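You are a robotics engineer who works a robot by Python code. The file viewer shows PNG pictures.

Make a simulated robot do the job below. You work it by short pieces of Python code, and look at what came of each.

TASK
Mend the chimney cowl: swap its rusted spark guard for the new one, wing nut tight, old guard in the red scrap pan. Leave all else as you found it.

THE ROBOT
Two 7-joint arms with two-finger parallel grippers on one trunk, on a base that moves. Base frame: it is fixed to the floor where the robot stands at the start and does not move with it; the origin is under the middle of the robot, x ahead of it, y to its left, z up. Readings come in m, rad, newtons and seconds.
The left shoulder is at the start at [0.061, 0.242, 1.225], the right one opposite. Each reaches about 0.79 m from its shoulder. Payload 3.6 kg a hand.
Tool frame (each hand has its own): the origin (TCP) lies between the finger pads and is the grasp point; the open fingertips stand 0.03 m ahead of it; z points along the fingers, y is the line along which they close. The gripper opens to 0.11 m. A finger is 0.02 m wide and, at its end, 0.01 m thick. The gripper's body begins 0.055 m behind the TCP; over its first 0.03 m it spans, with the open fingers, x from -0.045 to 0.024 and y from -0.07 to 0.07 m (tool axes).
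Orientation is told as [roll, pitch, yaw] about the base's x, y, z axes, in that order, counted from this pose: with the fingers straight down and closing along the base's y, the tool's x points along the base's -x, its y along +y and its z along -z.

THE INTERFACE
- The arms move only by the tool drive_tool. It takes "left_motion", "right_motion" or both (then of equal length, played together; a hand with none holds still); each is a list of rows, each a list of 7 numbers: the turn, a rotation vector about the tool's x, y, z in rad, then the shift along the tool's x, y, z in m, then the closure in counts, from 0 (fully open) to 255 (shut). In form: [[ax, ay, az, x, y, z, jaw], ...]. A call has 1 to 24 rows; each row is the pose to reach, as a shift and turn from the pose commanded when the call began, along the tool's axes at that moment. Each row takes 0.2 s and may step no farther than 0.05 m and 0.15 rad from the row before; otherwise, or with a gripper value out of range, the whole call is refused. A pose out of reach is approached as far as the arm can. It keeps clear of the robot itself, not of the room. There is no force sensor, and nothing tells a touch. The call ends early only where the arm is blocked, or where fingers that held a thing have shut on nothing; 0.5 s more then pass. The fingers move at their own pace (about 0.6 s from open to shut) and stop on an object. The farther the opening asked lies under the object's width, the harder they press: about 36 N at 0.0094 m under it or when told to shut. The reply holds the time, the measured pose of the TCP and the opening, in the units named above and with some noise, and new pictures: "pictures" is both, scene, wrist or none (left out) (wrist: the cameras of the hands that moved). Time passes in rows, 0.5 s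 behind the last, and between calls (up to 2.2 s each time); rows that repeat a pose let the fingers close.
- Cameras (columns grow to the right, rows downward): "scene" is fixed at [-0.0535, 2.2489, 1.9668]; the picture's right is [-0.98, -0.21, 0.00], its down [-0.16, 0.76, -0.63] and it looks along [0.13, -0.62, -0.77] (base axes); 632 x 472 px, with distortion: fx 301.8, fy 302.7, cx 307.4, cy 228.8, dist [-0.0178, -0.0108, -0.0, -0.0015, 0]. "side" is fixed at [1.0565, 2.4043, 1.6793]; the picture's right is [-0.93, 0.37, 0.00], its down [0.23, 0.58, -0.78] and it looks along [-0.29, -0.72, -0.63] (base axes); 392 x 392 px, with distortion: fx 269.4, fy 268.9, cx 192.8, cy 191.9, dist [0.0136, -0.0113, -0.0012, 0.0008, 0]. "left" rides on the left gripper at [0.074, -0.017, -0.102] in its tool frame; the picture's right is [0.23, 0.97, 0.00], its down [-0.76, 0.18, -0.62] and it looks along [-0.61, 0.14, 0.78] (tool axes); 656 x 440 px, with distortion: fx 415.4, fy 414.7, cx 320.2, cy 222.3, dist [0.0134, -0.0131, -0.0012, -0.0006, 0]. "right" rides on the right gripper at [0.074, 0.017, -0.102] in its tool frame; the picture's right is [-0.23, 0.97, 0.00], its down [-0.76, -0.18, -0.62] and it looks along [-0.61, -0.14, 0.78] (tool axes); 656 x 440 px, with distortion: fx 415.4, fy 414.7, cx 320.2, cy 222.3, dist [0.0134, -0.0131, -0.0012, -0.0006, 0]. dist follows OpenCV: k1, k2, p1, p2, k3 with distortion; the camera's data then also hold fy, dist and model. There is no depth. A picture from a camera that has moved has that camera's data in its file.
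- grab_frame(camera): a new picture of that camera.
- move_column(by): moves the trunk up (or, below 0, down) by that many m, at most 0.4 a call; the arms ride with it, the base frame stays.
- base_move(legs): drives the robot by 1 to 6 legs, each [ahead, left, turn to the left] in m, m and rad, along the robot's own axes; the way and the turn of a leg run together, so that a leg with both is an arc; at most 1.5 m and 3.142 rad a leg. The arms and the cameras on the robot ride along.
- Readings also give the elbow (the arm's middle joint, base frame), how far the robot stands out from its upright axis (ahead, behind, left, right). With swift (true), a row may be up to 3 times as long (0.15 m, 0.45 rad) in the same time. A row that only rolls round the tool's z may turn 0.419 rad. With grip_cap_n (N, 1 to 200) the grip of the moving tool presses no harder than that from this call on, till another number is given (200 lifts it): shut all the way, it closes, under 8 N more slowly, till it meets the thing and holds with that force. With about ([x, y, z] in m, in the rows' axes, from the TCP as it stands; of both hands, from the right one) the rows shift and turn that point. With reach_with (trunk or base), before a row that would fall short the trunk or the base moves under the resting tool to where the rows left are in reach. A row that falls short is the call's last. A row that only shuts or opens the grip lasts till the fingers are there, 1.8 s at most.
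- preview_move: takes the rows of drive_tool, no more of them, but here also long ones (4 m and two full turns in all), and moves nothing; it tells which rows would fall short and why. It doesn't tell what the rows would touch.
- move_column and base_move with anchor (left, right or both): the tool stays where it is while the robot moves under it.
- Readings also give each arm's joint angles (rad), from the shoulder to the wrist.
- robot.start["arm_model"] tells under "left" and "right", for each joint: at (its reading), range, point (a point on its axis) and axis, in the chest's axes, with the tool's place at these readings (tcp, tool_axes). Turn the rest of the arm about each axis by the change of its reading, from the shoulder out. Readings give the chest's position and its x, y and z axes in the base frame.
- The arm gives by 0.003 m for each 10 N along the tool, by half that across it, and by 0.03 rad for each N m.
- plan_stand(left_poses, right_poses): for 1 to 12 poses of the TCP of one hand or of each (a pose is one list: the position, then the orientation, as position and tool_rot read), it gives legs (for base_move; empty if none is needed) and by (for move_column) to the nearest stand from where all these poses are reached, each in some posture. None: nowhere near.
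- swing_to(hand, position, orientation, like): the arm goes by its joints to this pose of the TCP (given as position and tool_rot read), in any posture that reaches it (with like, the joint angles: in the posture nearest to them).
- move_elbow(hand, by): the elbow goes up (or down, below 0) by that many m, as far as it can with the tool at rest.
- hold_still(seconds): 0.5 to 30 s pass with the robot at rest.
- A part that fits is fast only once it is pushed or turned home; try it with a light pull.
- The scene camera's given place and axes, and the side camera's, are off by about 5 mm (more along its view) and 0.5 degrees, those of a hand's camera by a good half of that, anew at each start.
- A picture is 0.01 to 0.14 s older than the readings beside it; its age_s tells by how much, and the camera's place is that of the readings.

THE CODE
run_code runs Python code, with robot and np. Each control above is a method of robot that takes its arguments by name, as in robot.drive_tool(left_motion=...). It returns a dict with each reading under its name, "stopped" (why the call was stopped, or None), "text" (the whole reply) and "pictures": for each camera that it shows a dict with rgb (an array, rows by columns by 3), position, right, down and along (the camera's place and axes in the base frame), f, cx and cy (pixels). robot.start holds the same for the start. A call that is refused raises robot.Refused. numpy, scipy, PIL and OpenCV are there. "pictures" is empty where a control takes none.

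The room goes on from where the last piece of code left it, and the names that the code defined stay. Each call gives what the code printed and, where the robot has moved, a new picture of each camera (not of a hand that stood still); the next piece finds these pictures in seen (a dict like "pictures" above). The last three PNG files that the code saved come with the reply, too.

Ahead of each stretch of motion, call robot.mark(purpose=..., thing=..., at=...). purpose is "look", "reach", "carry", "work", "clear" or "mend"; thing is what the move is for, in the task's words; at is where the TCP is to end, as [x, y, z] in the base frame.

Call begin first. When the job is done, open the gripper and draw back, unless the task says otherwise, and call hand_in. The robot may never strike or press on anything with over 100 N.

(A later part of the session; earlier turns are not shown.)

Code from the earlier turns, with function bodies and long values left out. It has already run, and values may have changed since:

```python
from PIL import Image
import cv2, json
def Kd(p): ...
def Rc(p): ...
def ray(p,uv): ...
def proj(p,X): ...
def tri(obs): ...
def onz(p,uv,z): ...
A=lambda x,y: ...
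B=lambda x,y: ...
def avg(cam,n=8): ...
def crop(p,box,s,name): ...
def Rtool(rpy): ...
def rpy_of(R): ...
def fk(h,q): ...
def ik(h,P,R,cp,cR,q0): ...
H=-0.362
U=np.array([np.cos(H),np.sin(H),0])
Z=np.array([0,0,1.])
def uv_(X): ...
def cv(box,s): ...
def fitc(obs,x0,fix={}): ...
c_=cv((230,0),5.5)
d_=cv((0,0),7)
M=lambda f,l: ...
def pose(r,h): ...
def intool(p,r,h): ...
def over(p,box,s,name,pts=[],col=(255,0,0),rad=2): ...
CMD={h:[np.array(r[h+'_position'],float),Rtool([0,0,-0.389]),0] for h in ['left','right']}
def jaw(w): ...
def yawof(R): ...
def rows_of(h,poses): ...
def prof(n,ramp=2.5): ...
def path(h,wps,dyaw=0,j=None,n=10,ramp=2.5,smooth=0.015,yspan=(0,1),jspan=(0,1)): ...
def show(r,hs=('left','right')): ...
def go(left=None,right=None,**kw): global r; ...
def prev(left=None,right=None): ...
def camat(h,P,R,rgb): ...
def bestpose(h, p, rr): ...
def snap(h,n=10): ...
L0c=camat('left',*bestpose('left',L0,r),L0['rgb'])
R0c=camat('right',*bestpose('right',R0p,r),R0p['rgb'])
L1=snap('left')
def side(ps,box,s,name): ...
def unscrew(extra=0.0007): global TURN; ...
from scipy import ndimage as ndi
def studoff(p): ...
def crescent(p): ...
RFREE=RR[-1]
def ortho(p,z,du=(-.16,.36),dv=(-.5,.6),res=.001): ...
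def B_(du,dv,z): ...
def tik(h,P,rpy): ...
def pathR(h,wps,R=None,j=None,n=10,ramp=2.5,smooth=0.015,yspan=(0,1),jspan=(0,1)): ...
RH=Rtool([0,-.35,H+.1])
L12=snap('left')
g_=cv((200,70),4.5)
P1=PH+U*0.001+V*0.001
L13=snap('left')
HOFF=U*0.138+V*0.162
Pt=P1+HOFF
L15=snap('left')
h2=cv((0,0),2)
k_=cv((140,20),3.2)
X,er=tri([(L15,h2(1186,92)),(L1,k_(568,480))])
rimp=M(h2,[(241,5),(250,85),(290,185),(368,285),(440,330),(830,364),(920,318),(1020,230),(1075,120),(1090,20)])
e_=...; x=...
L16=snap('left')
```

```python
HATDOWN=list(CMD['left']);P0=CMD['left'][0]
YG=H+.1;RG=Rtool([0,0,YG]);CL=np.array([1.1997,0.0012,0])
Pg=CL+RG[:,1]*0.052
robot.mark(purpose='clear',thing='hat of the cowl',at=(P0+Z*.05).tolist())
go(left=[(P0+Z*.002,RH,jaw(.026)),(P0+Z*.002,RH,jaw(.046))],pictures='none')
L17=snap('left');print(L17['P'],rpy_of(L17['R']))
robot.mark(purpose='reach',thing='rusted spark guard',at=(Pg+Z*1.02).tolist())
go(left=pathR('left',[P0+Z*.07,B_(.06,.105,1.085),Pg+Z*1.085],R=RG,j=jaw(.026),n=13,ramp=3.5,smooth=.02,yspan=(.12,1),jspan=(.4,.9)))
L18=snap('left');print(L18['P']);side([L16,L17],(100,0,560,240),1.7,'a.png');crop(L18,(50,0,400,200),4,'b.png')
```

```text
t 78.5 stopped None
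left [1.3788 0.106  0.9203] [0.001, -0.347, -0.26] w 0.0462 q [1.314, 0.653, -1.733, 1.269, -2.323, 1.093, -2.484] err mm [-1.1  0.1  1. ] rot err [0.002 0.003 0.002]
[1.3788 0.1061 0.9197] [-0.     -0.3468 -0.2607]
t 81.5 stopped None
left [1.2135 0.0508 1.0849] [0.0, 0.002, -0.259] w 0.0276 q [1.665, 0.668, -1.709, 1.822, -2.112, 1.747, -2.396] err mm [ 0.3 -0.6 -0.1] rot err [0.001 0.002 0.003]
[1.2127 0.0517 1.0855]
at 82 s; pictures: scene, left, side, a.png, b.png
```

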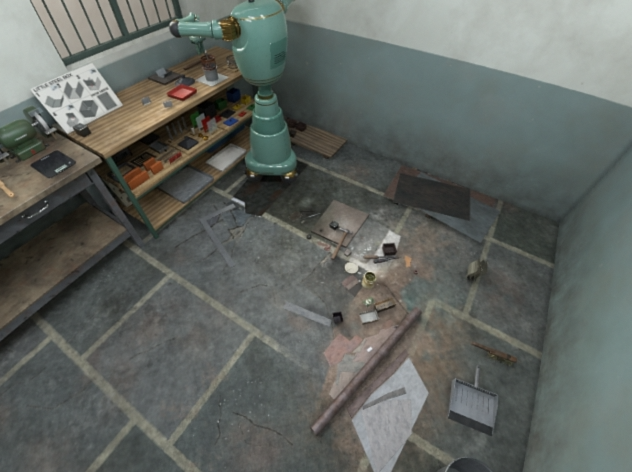

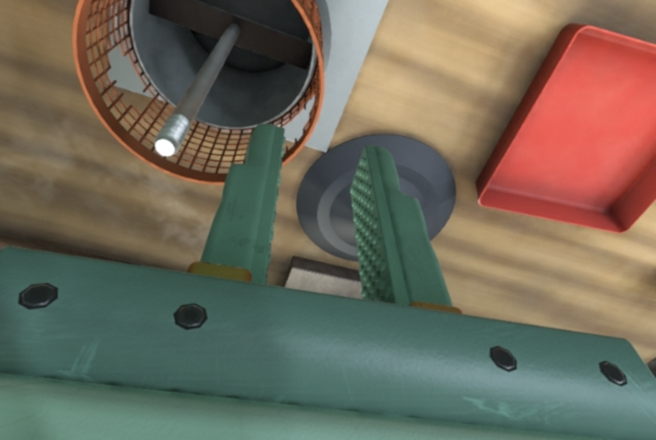

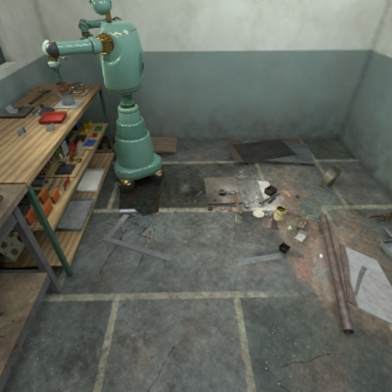

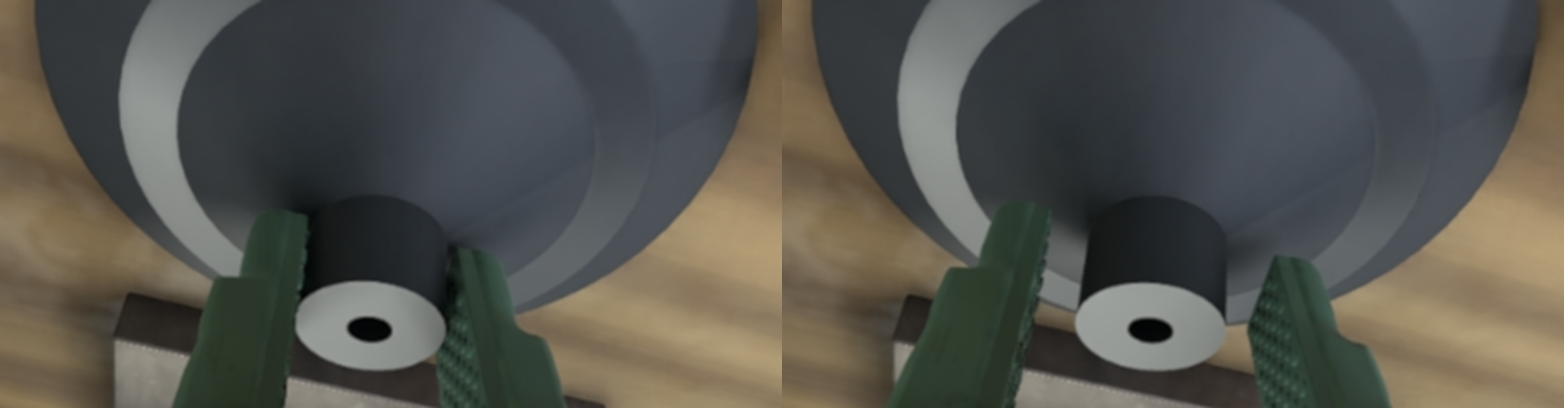

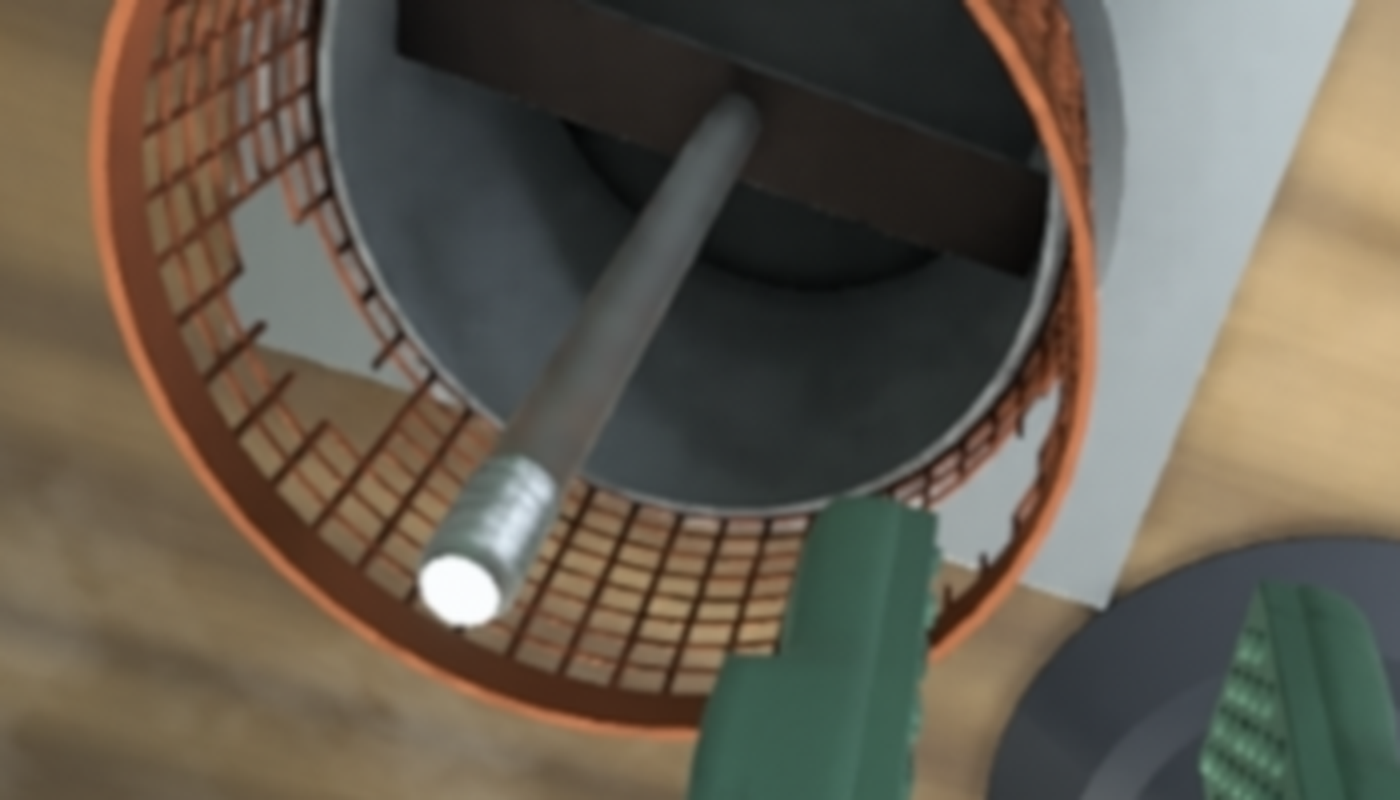

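```python
m_=cv((50,0),4)
top=M(m_,[(108,5),(89,130),(105,280),(160,420),(260,555),(400,668),(550,728),(680,743),(935,664),(1020,583),(1080,460),(1100,340),(1088,210),(1045,90),(990,5)])
for z in (1.005,1.01,1.015): print('top outer',fitc([(L18,top)],[1.2,0,1.01,.052],{2:z}))
pipe=M(m_,[(327,10),(325,120),(360,250),(430,360),(495,422),(600,482),(740,513),(820,508),(900,480),(980,410),(1035,310),(1055,210)])
for z in (.95,.96,.97): print('pipe',fitc([(L18,pipe)],[1.2,0,1.01,.052],{2:z}))
print('stud',onz(L18,m_(460,590),1.0665),tri([(L18,m_(460,590)),(L12,g_(527,733)),(L13,g_(517,711))]))
for z in (.94,.945,.95): print('ledge',[np.linalg.norm(onz(L18,m_(*p),z)[:2]-CL[:2]) for p in [(1103,5),(1126,150),(1105,270)]])
```

```text
top outer (array([1.2017, 0.0004, 1.005 , 0.054 ]), 0.25)
top outer (array([1.2   , 0.0019, 1.01  , 0.0525]), 0.24)
top outer (array([1.1982, 0.0034, 1.015 , 0.051 ]), 0.24)
pipe (array([1.201 , 0.0003, 0.95  , 0.0488]), 0.3)
pipe (array([1.1983, 0.0026, 0.96  , 0.0468]), 0.29)
pipe (array([1.1956, 0.0048, 0.97  , 0.0447]), 0.28)
stud [1.2003 0.0021 1.0665] (array([1.2005, 0.0021, 1.0659]), [array([ 0.7, -0.3]), array([1. , 0.2]), array([-1.7,  0.1])])
ledge [np.float64(0.057177874366584135), np.float64(0.05748072067854286), np.float64(0.05703026064834898)]
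ledge [np.float64(0.05742473615422132), np.float64(0.057371900750773905), np.float64(0.0565185456879848)]
ledge [np.float64(0.05768548715020866), np.float64(0.05729237471823986), np.float64(0.056049506854429755)]
at 82 s; pictures: none, as the robot has not moved
```

```python
CL=np.array([1.2001,0.0018,0]);Pg=CL+RG[:,1]*0.0512+Z*1.019
p=pathR('left',[Pg],n=6,ramp=2.5,j=jaw(.02),jspan=(.5,1))
go(left=p+[(Pg,RG,255)],grip_cap_n=25)
L19=snap('left');print(L19['P']);crop(L19,(0,0,400,300),3,'b.png')
```

```text
t 84.2 stopped None
left [1.2132 0.0504 1.0199] [0.001, 0.003, -0.265] w 0.0019 q [1.538, 0.646, -1.752, 1.775, -2.176, 1.62, -2.354] err mm [-0.2 -0.9  0.9] rot err [ 0.002  0.003 -0.003]
[1.2127 0.0511 1.0199]
at 84 s; pictures: scene, left, side, b.png
```

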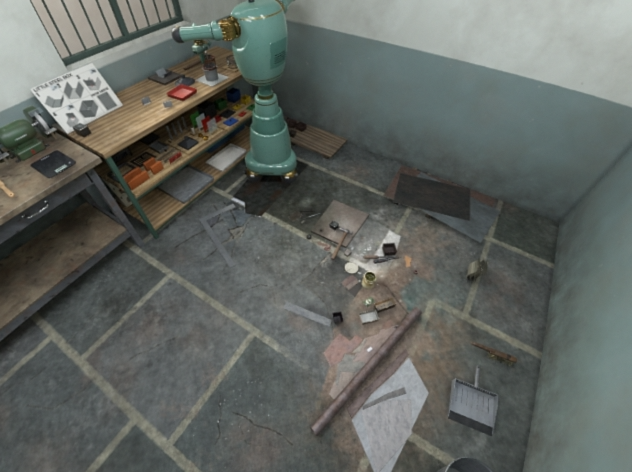

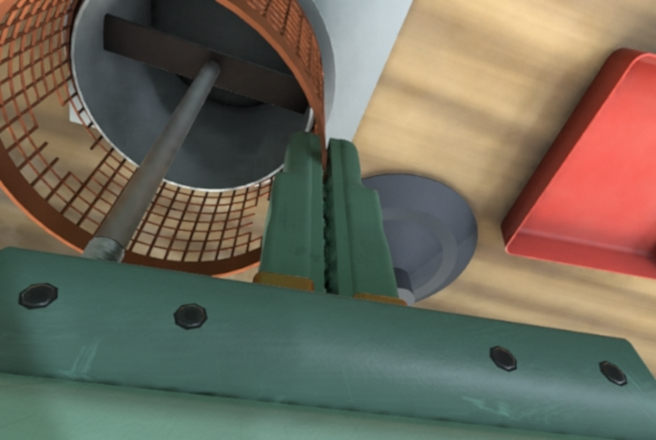

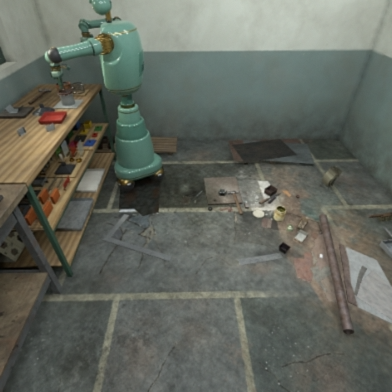

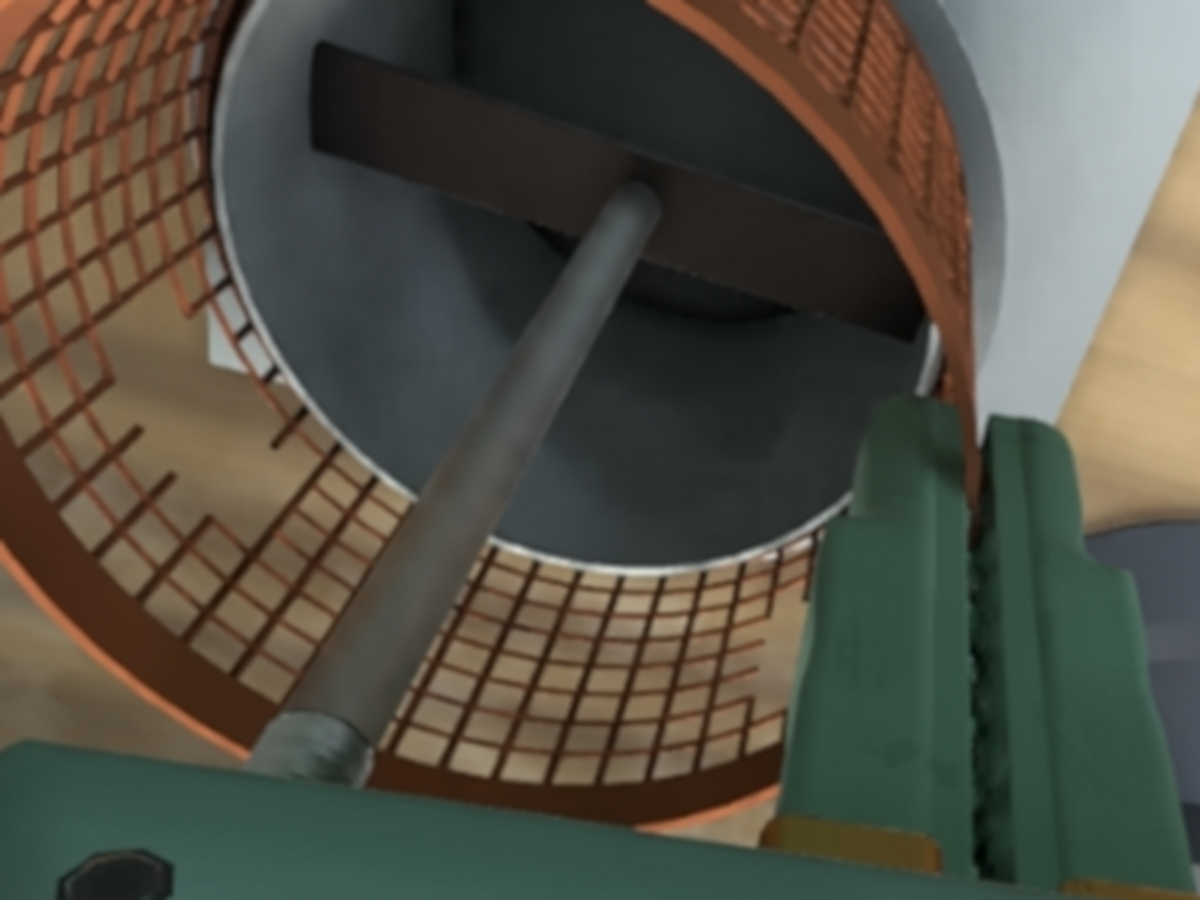

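```python
GCMD=list(CMD['left'])
pc=np.mean([onz(L1,k_(*p),.88) for p in [(609,76),(1062,125),(563,483),(937,514)]],0);print('pan centre',uv_(pc))
PAN=np.r_[pc[:2],0];RP=Rtool([0,0,H+.5])
Pp=PAN+RP[:,1]*.0512
tik('left',Pp+Z*.927,[0,0,H+.5]);tik('left',Pp+Z*1.05,[0,0,H+.5])
robot.mark(purpose='carry',thing='rusted spark guard',at=(Pp+Z*.927).tolist())
go(left=pathR('left',[Pg+Z*.14],n=9,ramp=4))
L20=snap('left');print(L20['P']);side([L19,L20],(0,0,400,300),2,'b.png')
```

```text
pan centre [0.0001 0.3067 0.88  ]
left [-0.0244  0.3516  0.927 ] [0.   0.   0.14] [ 1.31  1.2  -1.76  1.51 -2.02  1.26 -2.62] 0.0
left [-0.0244  0.3516  1.05  ] [0.   0.   0.14] [ 1.58  1.32 -1.72  1.69 -2.1   1.64 -2.74] 0.0
t 86.4 stopped None
left [1.2145 0.0512 1.1592] [0.003, 0.003, -0.265] w 0.0019 q [1.831, 0.665, -1.691, 1.813, -2.011, 1.869, -2.477] err mm [ 1.1 -0.1  0.2] rot err [ 0.004  0.002 -0.003]
[1.2135 0.0521 1.1592]
at 86 s; pictures: scene, left, side, b.png
```

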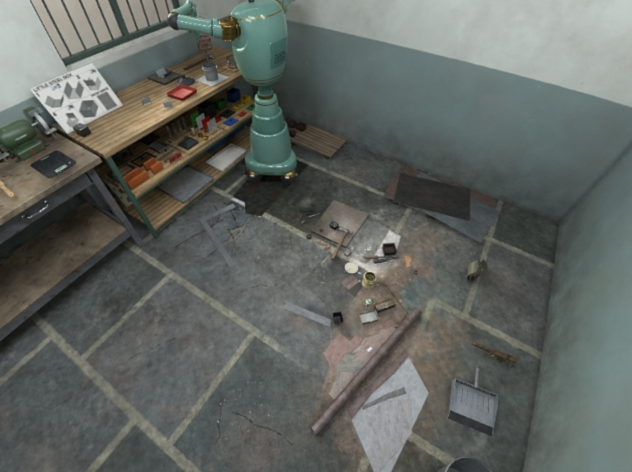

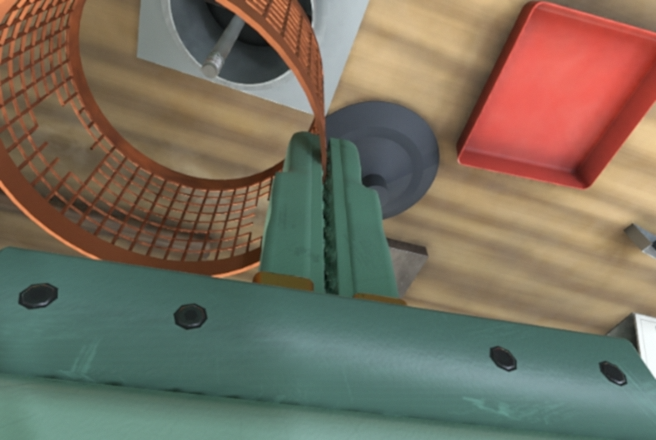

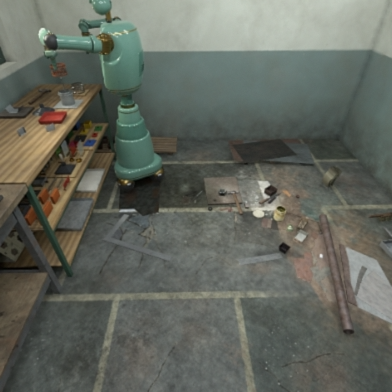

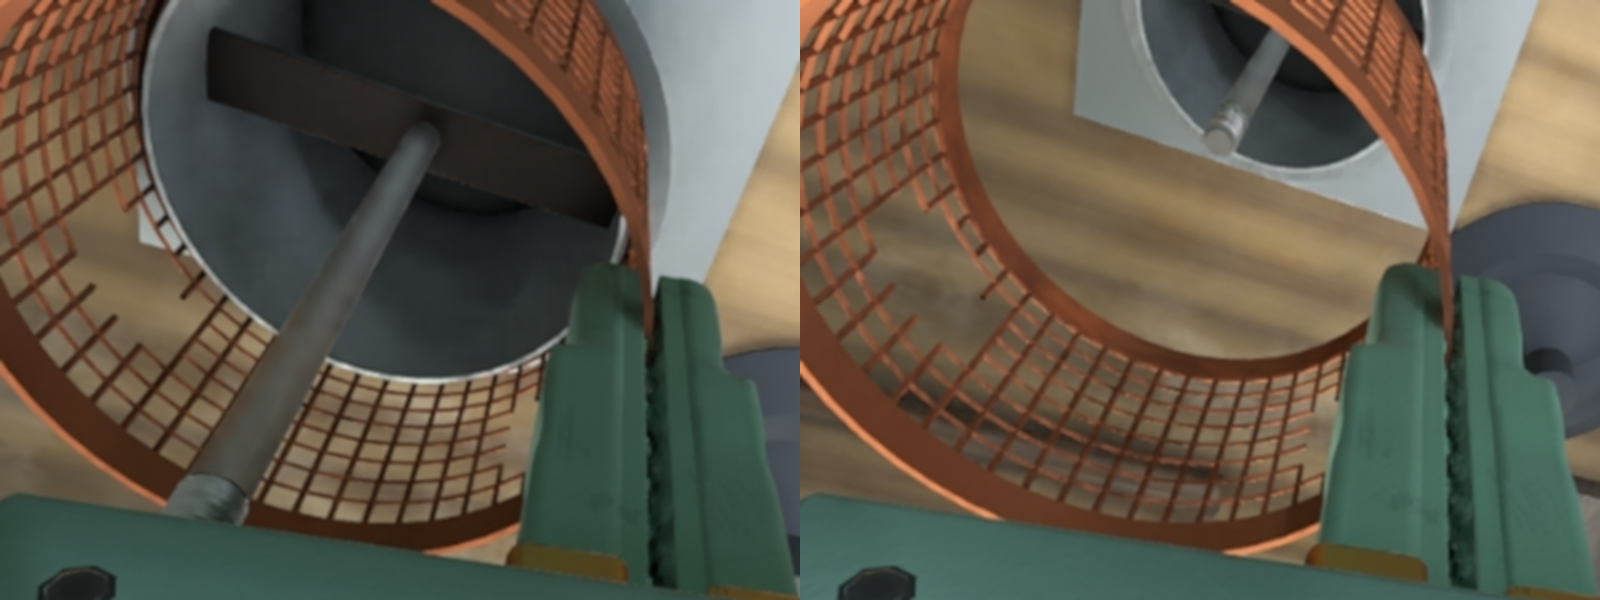

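```python
def edgefit(p,x0,fix,feat,sign,arcs=None,w=4,iters=3,minc=15,name=None,mask=None):
    # fit a level circle to an edge; sign>0: feat grows outward
    F=ndi.gaussian_filter(feat(p['rgb'].astype(float)),.6);x=np.array(x0,float)
    for it in range(iters):
        t=np.arange(0,2*np.pi,.03);D=np.c_[np.cos(t),np.sin(t),0*t]
        uv=proj(p,x[:3]+x[3]*D);tg=np.gradient(uv,axis=0);n=np.c_[tg[:,1],-tg[:,0]];n/=np.linalg.norm(n,axis=1)[:,None]
        n*=np.sign(((proj(p,x[:3]+(x[3]+.001)*D)-uv)*n).sum(1))[:,None]
        s=np.arange(-w,w+.01,.1);pts=[]
        for u,nn in zip(uv,n):
            if not(w<u[0]<655-w and w<u[1]<439-w): continue
            if mask is not None and not mask(*u): continue
            q=u+s[:,None]*nn;f=ndi.map_coordinates(F,[q[:,1],q[:,0]],order=1);g=sign*ndi.gaussian_filter1d(f,7,order=1)*10
            k=np.argmax(g)
            if g[k]>minc/3 and 5<k<len(s)-6: pts.append(tuple(q[k]))
        for _ in range(3):
            x,e_=fitc([(p,pts)],x,fix);d=np.array([np.linalg.norm(onz(p,u,x[2])[:2]-x[:2])-x[3] for u in pts])
            pts=[u for u,dd in zip(pts,d) if abs(dd)<max(2*d.std(),.00015)]
    if name:
        im=over(p,(0,0,656,300),2,None)
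        for u in pts: cv2.circle(im,(int(u[0]*2+1),int(u[1]*2+1)),1,(0,255,255),-1)
        Image.fromarray(im).save(name)
    return x,e_,pts
gray=lambda I:I.mean(2);green=lambda I:I[...,1]
x0,_=fitc([(L20,[(81,15),(79,45),(90,90),(117,133),(160,166),(220,179),(260,173)])],[1.2,0,1.086,.0505],{3:.0505});print(x0)
ob=edgefit(L20,x0,{3:.0505},green,-1,mask=lambda u,v:u<270 and (u<130 or v>120),name='a.png');print('old bottom',ob[:2],len(ob[2]),L20['R'].T@(ob[0][:3]-L20['P']))
print('stud',tri([(L18,m_(460,590)),(L12,g_(527,733)),(L13,g_(517,711)),(L20,(209,70.5))]))
pin=edgefit(L19,[1.2,.0018,.956,.047],{2:.956},gray,1,mask=lambda u,v:u<275 and (u<130 or v>150),name='b.png');print('pipe inner',pin[:2])
pin2=edgefit(L18,[1.2,.0018,.956,.047],{2:.956},gray,1,mask=lambda u,v:u<245,w=3);print('pipe inner',pin2[:2])
print(fitc([(L19,pin[2]),(L18,pin2[2])],pin[0]))
```

```text
[1.2008 0.0018 1.0805 0.0505]
old bottom (array([1.2   , 0.0024, 1.0812, 0.0505]), 0.06) 90 [-0.0003 -0.0516  0.078 ]
stud (array([1.2007, 0.002 , 1.0659]), [array([0.5, 0. ]), array([0.7, 0.2]), array([-2. ,  0.1]), array([ 0.6, -0.3])])
pipe inner (array([1.1995, 0.0016, 0.956 , 0.0464]), 0.05)
pipe inner (array([1.1993, 0.0015, 0.956 , 0.0464]), 0.05)
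(array([1.1993, 0.0017, 0.9565, 0.0463]), 0.07)
at 86 s; pictures: a.png, b.png
```

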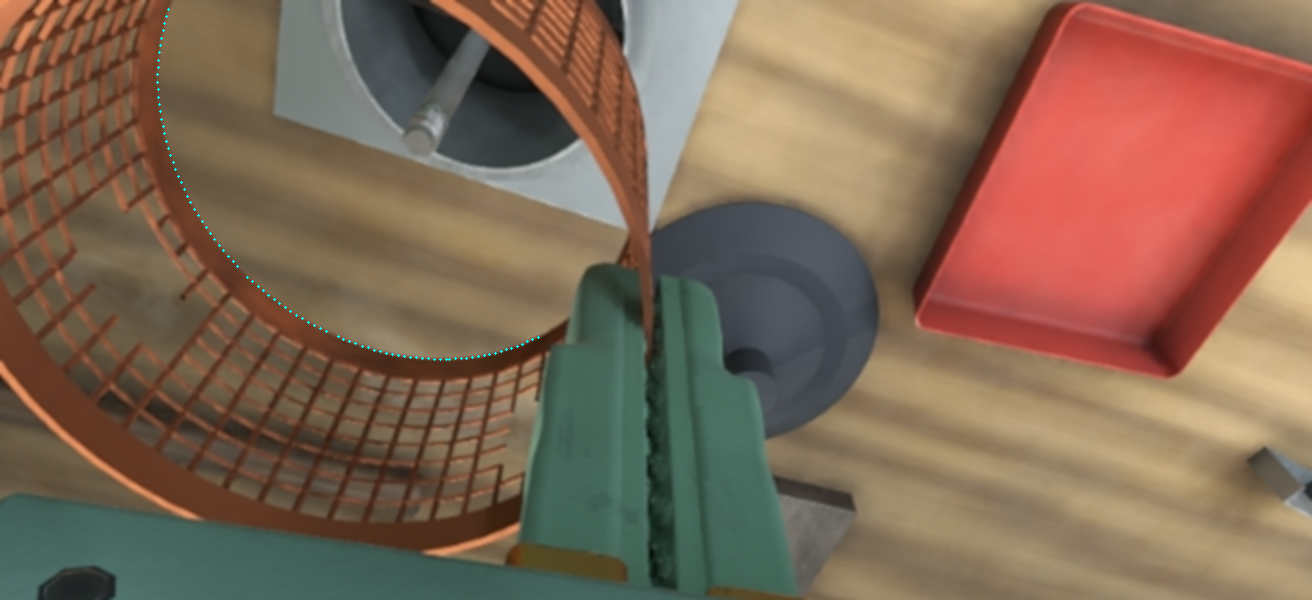

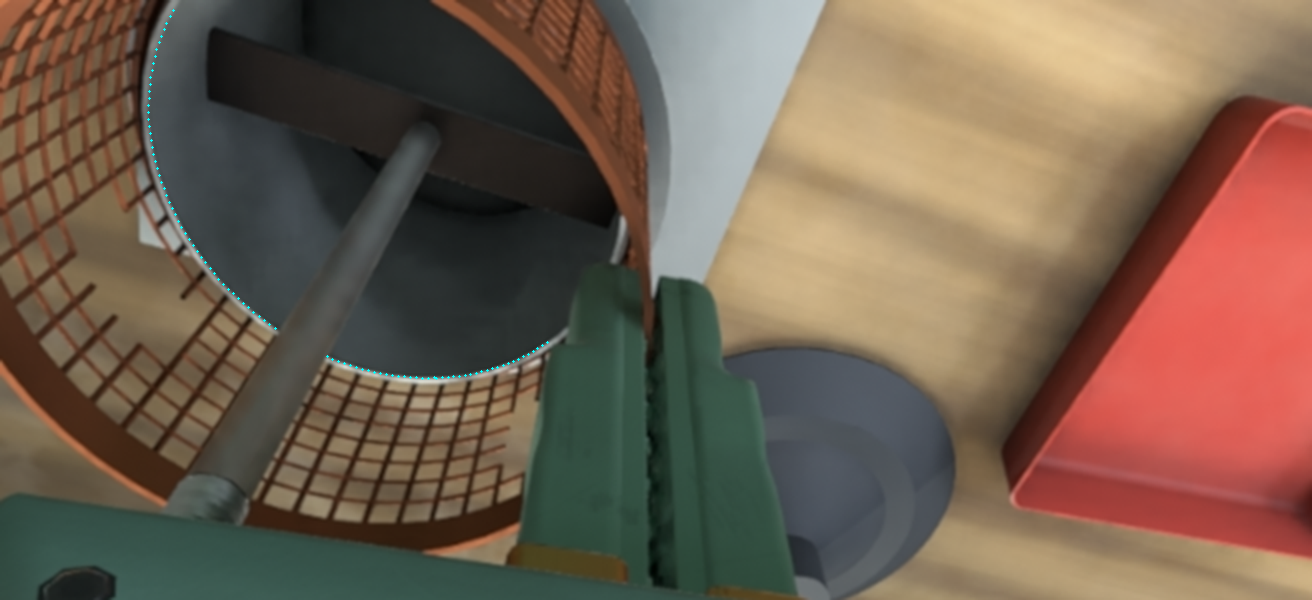

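```python
P0=CMD['left'][0];Pe=Pp+Z*.9275
mid=P0+(Pe-P0)*.45;mid[2]=P0[2]+.003
go(left=pathR('left',[mid,Pp+Z*1.04,Pe],R=RP,n=16,ramp=4.5,smooth=.025,yspan=(0,.8)))
L21=snap('left');print(L21['P'])
```

```text
t 89.9 stopped None
left [1.2994 0.3367 0.933 ] [0.002, -0.002, 0.141] w 0.002 q [1.374, 1.199, -1.826, 1.527, -2.004, 1.264, -2.599] err mm [-1.7 -1.4  5.5] rot err [ 0.002 -0.002  0.003]
[1.2989 0.3369 0.9321]
at 90 s; pictures: scene, left, side
```

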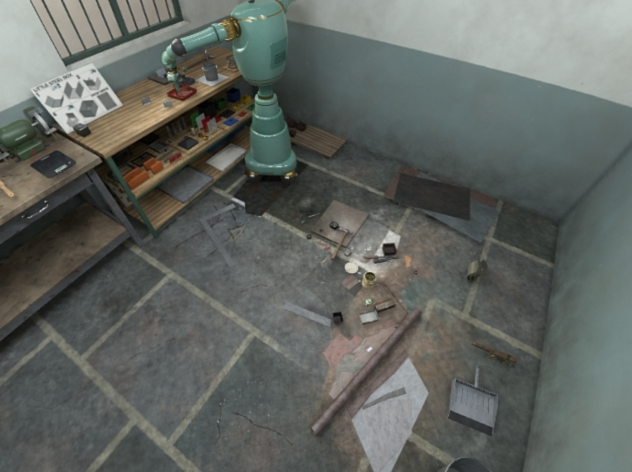

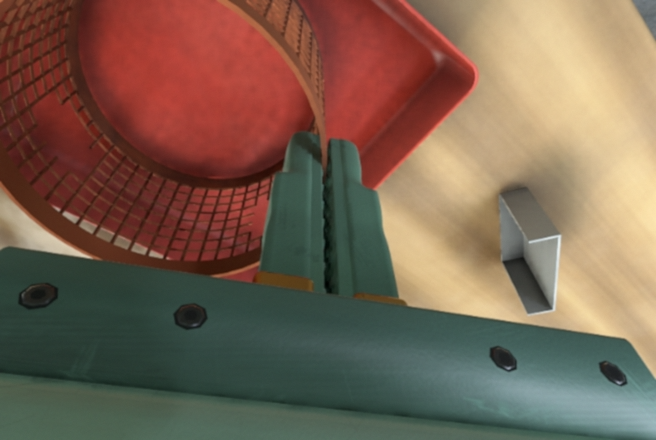

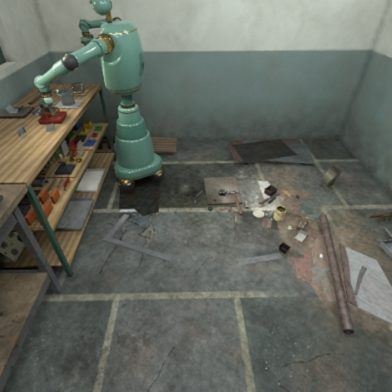

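```python
P0=CMD['left'][0];G=np.array([1.1046,-0.2433,0]);Pn=G+RG[:,1]*.0512
tik('left',Pn+Z*.937,[0,0,YG]);tik('left',Pn+Z*1.16,[0,0,YG])
robot.mark(purpose='clear',thing='rusted spark guard',at=(P0+Z*.05).tolist())
go(left=[(P0+Z*.003,RP,jaw(.014)),(P0+Z*.003,RP,jaw(.026))],pictures='none')
robot.mark(purpose='reach',thing='new spark guard',at=(Pn+Z*.937).tolist())
p=pathR('left',[P0+Z*.085,B_(-.025,.10,1.135),B_(-.025,-.10,1.135),Pn+Z*1.07,Pn+Z*1.0],R=RG,n=20,ramp=3.5,smooth=.025,yspan=(.1,.9))
print(np.array([uv_(x[0]) for x in p]).round(3))
go(left=p)
L22=snap('left');print(L22['P']);crop(L22,(50,0,400,200),4,'b.png')
```

```text
left [-0.0074 -0.2107  0.937 ] [ 0.    0.   -0.26] [ 1.38 -0.22 -1.85  0.93 -2.07  1.48 -2.24] 0.0
left [-0.0074 -0.2107  1.16  ] [ 0.    0.   -0.26] [ 1.84 -0.14 -1.71  1.15 -1.88  1.81 -2.31] 0.0
t 90.6 stopped None
left [1.3006 0.336  0.9305] [0.002, -0.002, 0.141] w 0.0257 q [1.372, 1.201, -1.827, 1.536, -2.011, 1.258, -2.59] err mm [-0.5 -2.1  0. ] rot err [ 0.002 -0.002  0.003]
[[-0.024  0.352  0.939]
 [-0.024  0.351  0.961]
 [-0.024  0.348  0.993]
 [-0.024  0.325  1.024]
 [-0.025  0.286  1.044]
 [-0.025  0.245  1.064]
 [-0.025  0.205  1.084]
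 [-0.025  0.164  1.104]
 [-0.025  0.123  1.123]
 [-0.025  0.081  1.134]
 [-0.025  0.036  1.135]
 [-0.025 -0.009  1.135]
 [-0.025 -0.054  1.135]
 [-0.024 -0.098  1.13 ]
 [-0.019 -0.138  1.112]
 [-0.013 -0.176  1.09 ]
 [-0.008 -0.204  1.061]
 [-0.007 -0.21   1.03 ]
 [-0.007 -0.211  1.009]
 [-0.007 -0.211  1.   ]]
t 95.5 stopped None
left [ 1.1182 -0.1933  1.001 ] [0.003, 0.002, -0.262] w 0.0257 q [1.475, -0.171, -1.752, 1.075, -2.126, 1.63, -2.234] err mm [0.3 0.5 1. ] rot err [ 0.003  0.001 -0.   ]
[ 1.1176 -0.1932  1.0012]
at 96 s; pictures: scene, left, side, b.png
```

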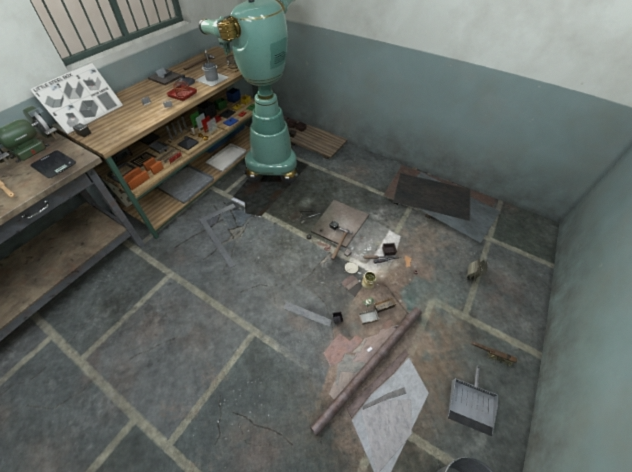

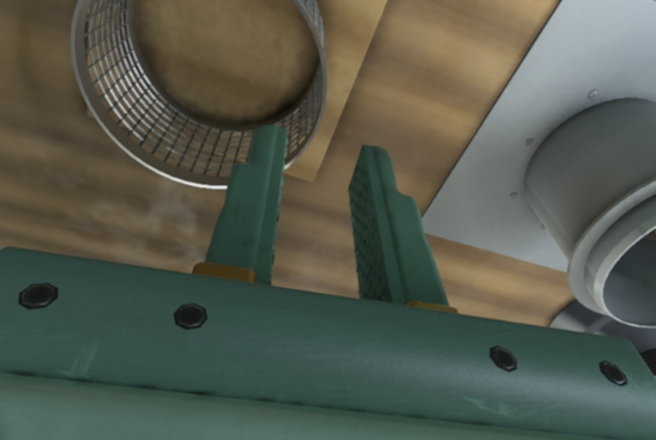

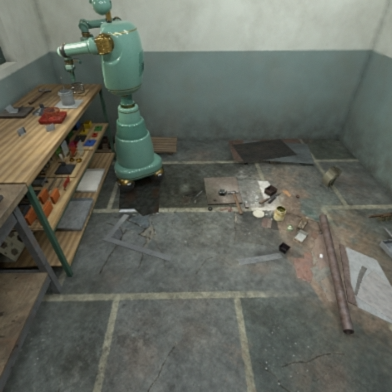

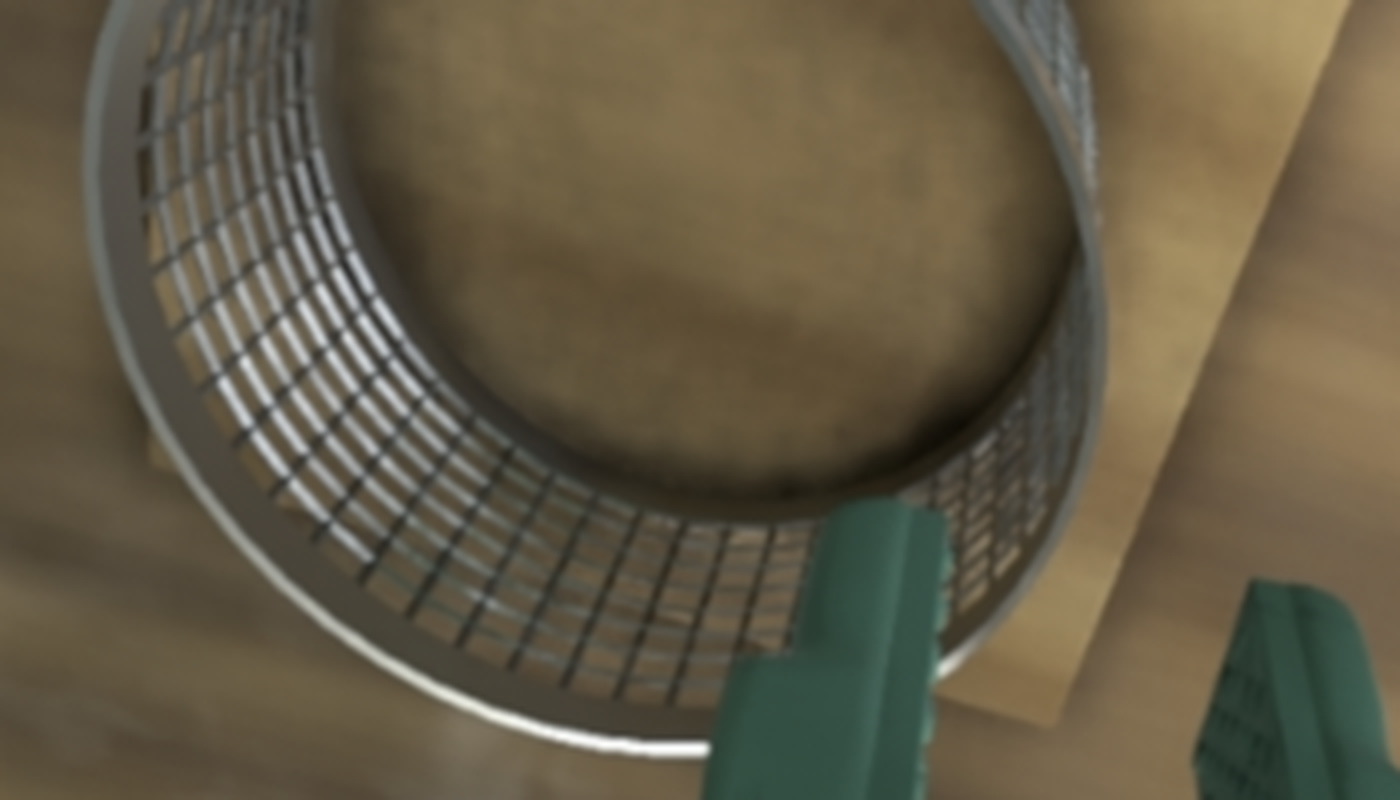

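```python
topn=M(m_,[(106,5),(82,150),(98,300),(150,425),(260,575),(400,682),(550,740),(690,758),(945,678),(1030,590),(1090,470),(1108,340),(1095,220),(1050,95),(995,8)])
ng,e_=fitc([(L22,topn)],[1.1,-.24,.93,.0525],{3:.0525});print(ng,e_)
print('card',tri([(L22,m_(1055,727)),(L0c,d_(740,868)),(R0c,c_(961,621)),(RFREE,(99,116))]))
crop(L22,(500,140,656,350),5,'a.png')
sc=avg('scene',12);crop(sc,(150,40,250,110),10,'b.png')
```

```text
[ 1.1049 -0.2419  0.9289  0.0525] 0.16
card (array([ 1.2018, -0.2009,  0.8561]), [array([-1.4,  0.5]), array([1.6, 0.6]), array([ 0.4, -0.2]), array([-2.2, -1.2])])
at 96 s; pictures: a.png, b.png
```

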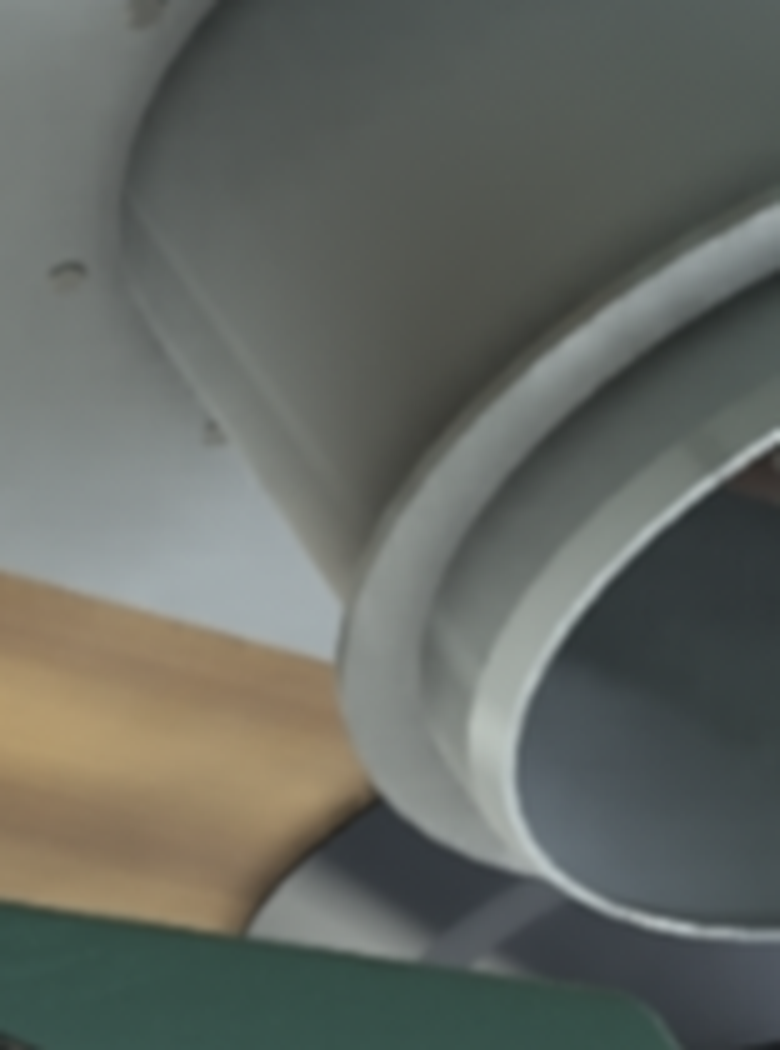

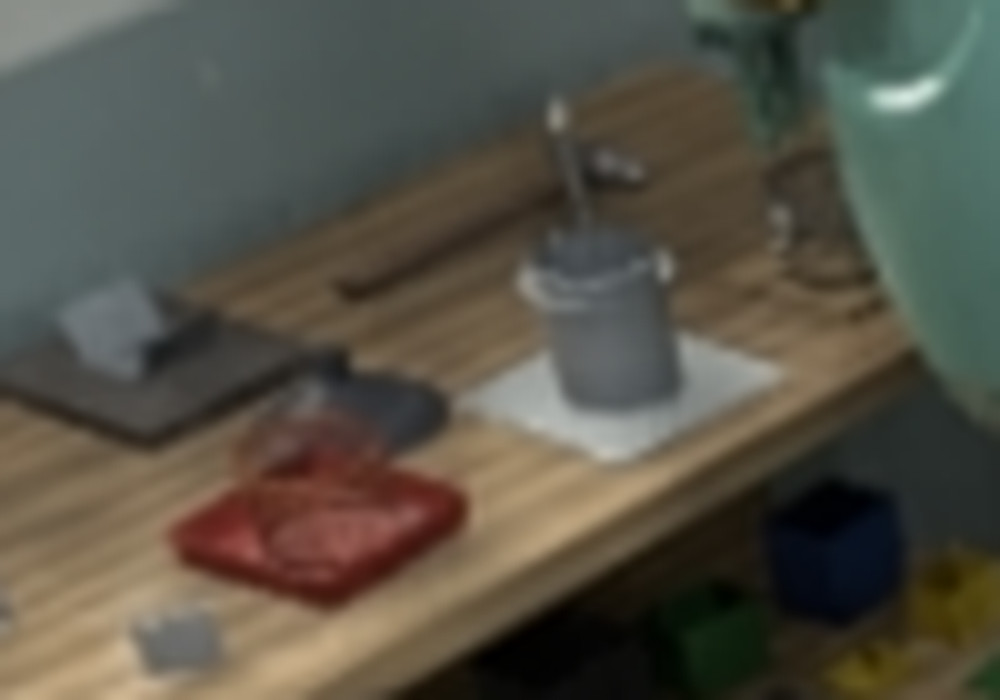

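```python
Pn=np.r_[ng[:2],0]+RG[:,1]*.0512+Z*.9385+np.array([.0003,-.0004,0])
p=pathR('left',[Pn],n=6,ramp=2.5,j=jaw(.02),jspan=(.5,1))
go(left=p+[(Pn,RG,255)],grip_cap_n=25)
L23=snap('left');print(L23['P']);side([L20,L23],(0,0,400,300),2,'b.png')
```

```text
t 98.4 stopped None
left [ 1.1192 -0.1934  0.9409] [0.003, 0.002, -0.261] w 0.0018 q [1.353, -0.213, -1.801, 0.941, -2.143, 1.522, -2.25] err mm [ 0.7 -0.5  2.4] rot err [0.003 0.001 0.001]
[ 1.1187 -0.192   0.9399]
at 98 s; pictures: scene, left, side, b.png
```

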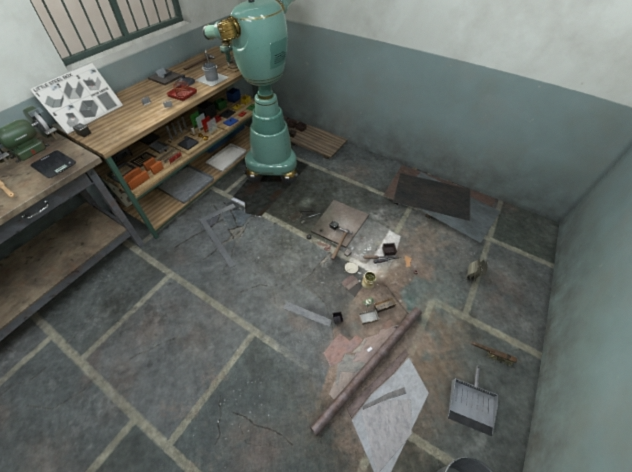

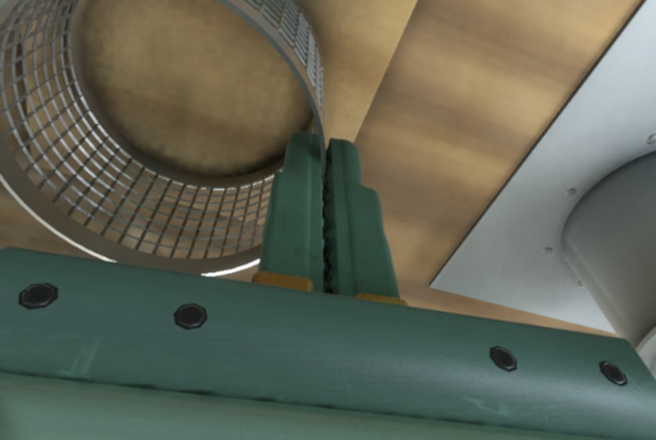

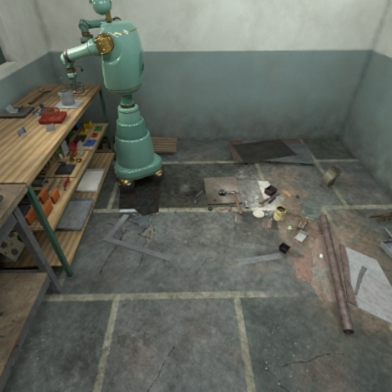

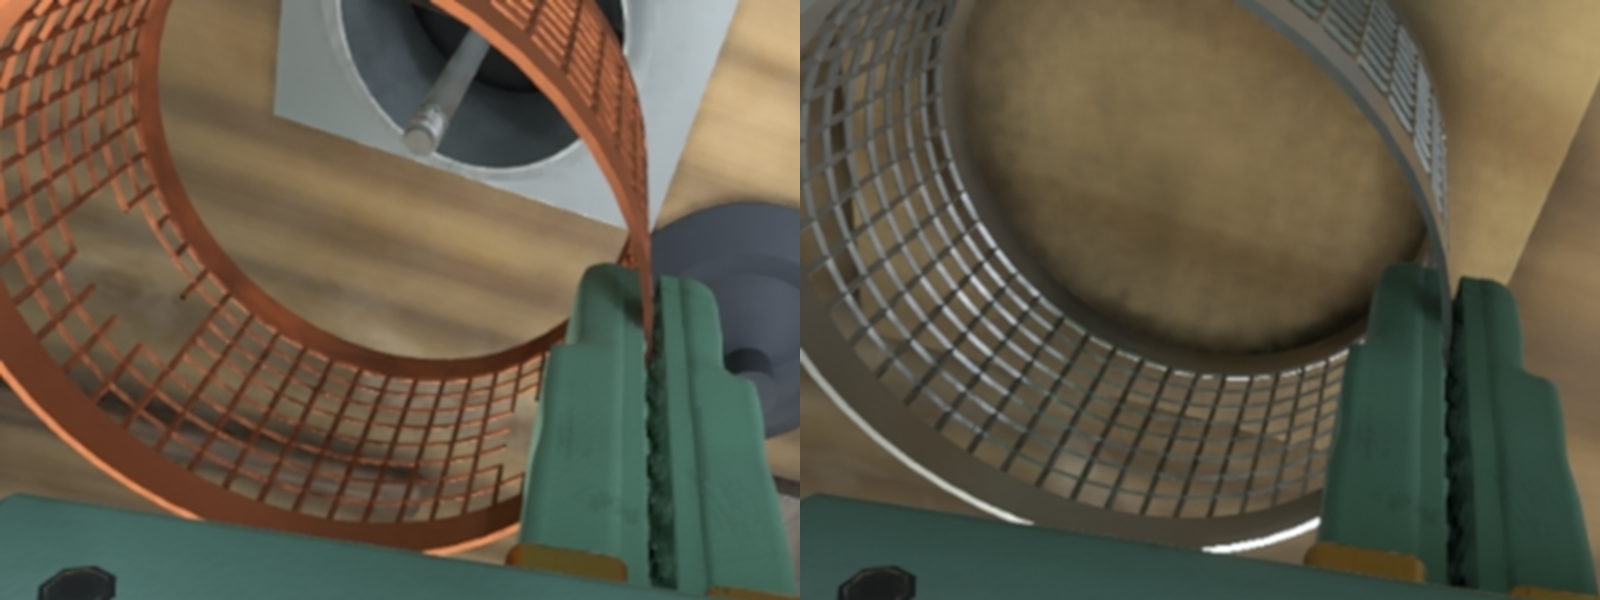

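```python
Pg=GCMD[0].copy()
robot.mark(purpose='carry',thing='new spark guard',at=Pg.tolist())
top_=Pg.copy();top_[2]=1.175
p=pathR('left',[Pn+Z*.11,B_(-.006,-.07,1.172),top_,Pg+Z*.028],n=18,ramp=4,smooth=.02)
print(np.array([uv_(x[0]) for x in p]).round(3))
go(left=p)
L24=snap('left');print(L24['P']);crop(L24,(0,0,400,260),3.4,'b.png')
```

```text
[[-0.007 -0.21   0.945]
 [-0.007 -0.21   0.961]
 [-0.007 -0.21   0.987]
 [-0.007 -0.209  1.022]
 [-0.007 -0.198  1.055]
 [-0.007 -0.173  1.081]
 [-0.007 -0.144  1.106]
 [-0.006 -0.116  1.132]
 [-0.006 -0.087  1.156]
 [-0.006 -0.054  1.171]
 [-0.006 -0.017  1.173]
 [-0.005  0.02   1.174]
 [-0.005  0.047  1.163]
 [-0.005  0.052  1.13 ]
 [-0.005  0.052  1.095]
 [-0.005  0.052  1.07 ]
 [-0.005  0.052  1.054]
 [-0.005  0.052  1.047]]
t 102.4 stopped None
left [1.214  0.0503 1.048 ] [0.004, 0.001, -0.257] w 0.0018 q [1.625, 0.651, -1.777, 1.801, -2.117, 1.641, -2.347] err mm [ 0.6 -1.   1. ] rot err [ 0.004 -0.     0.005]
[1.2125 0.0503 1.0476]
at 102 s; pictures: scene, left, side, b.png
```

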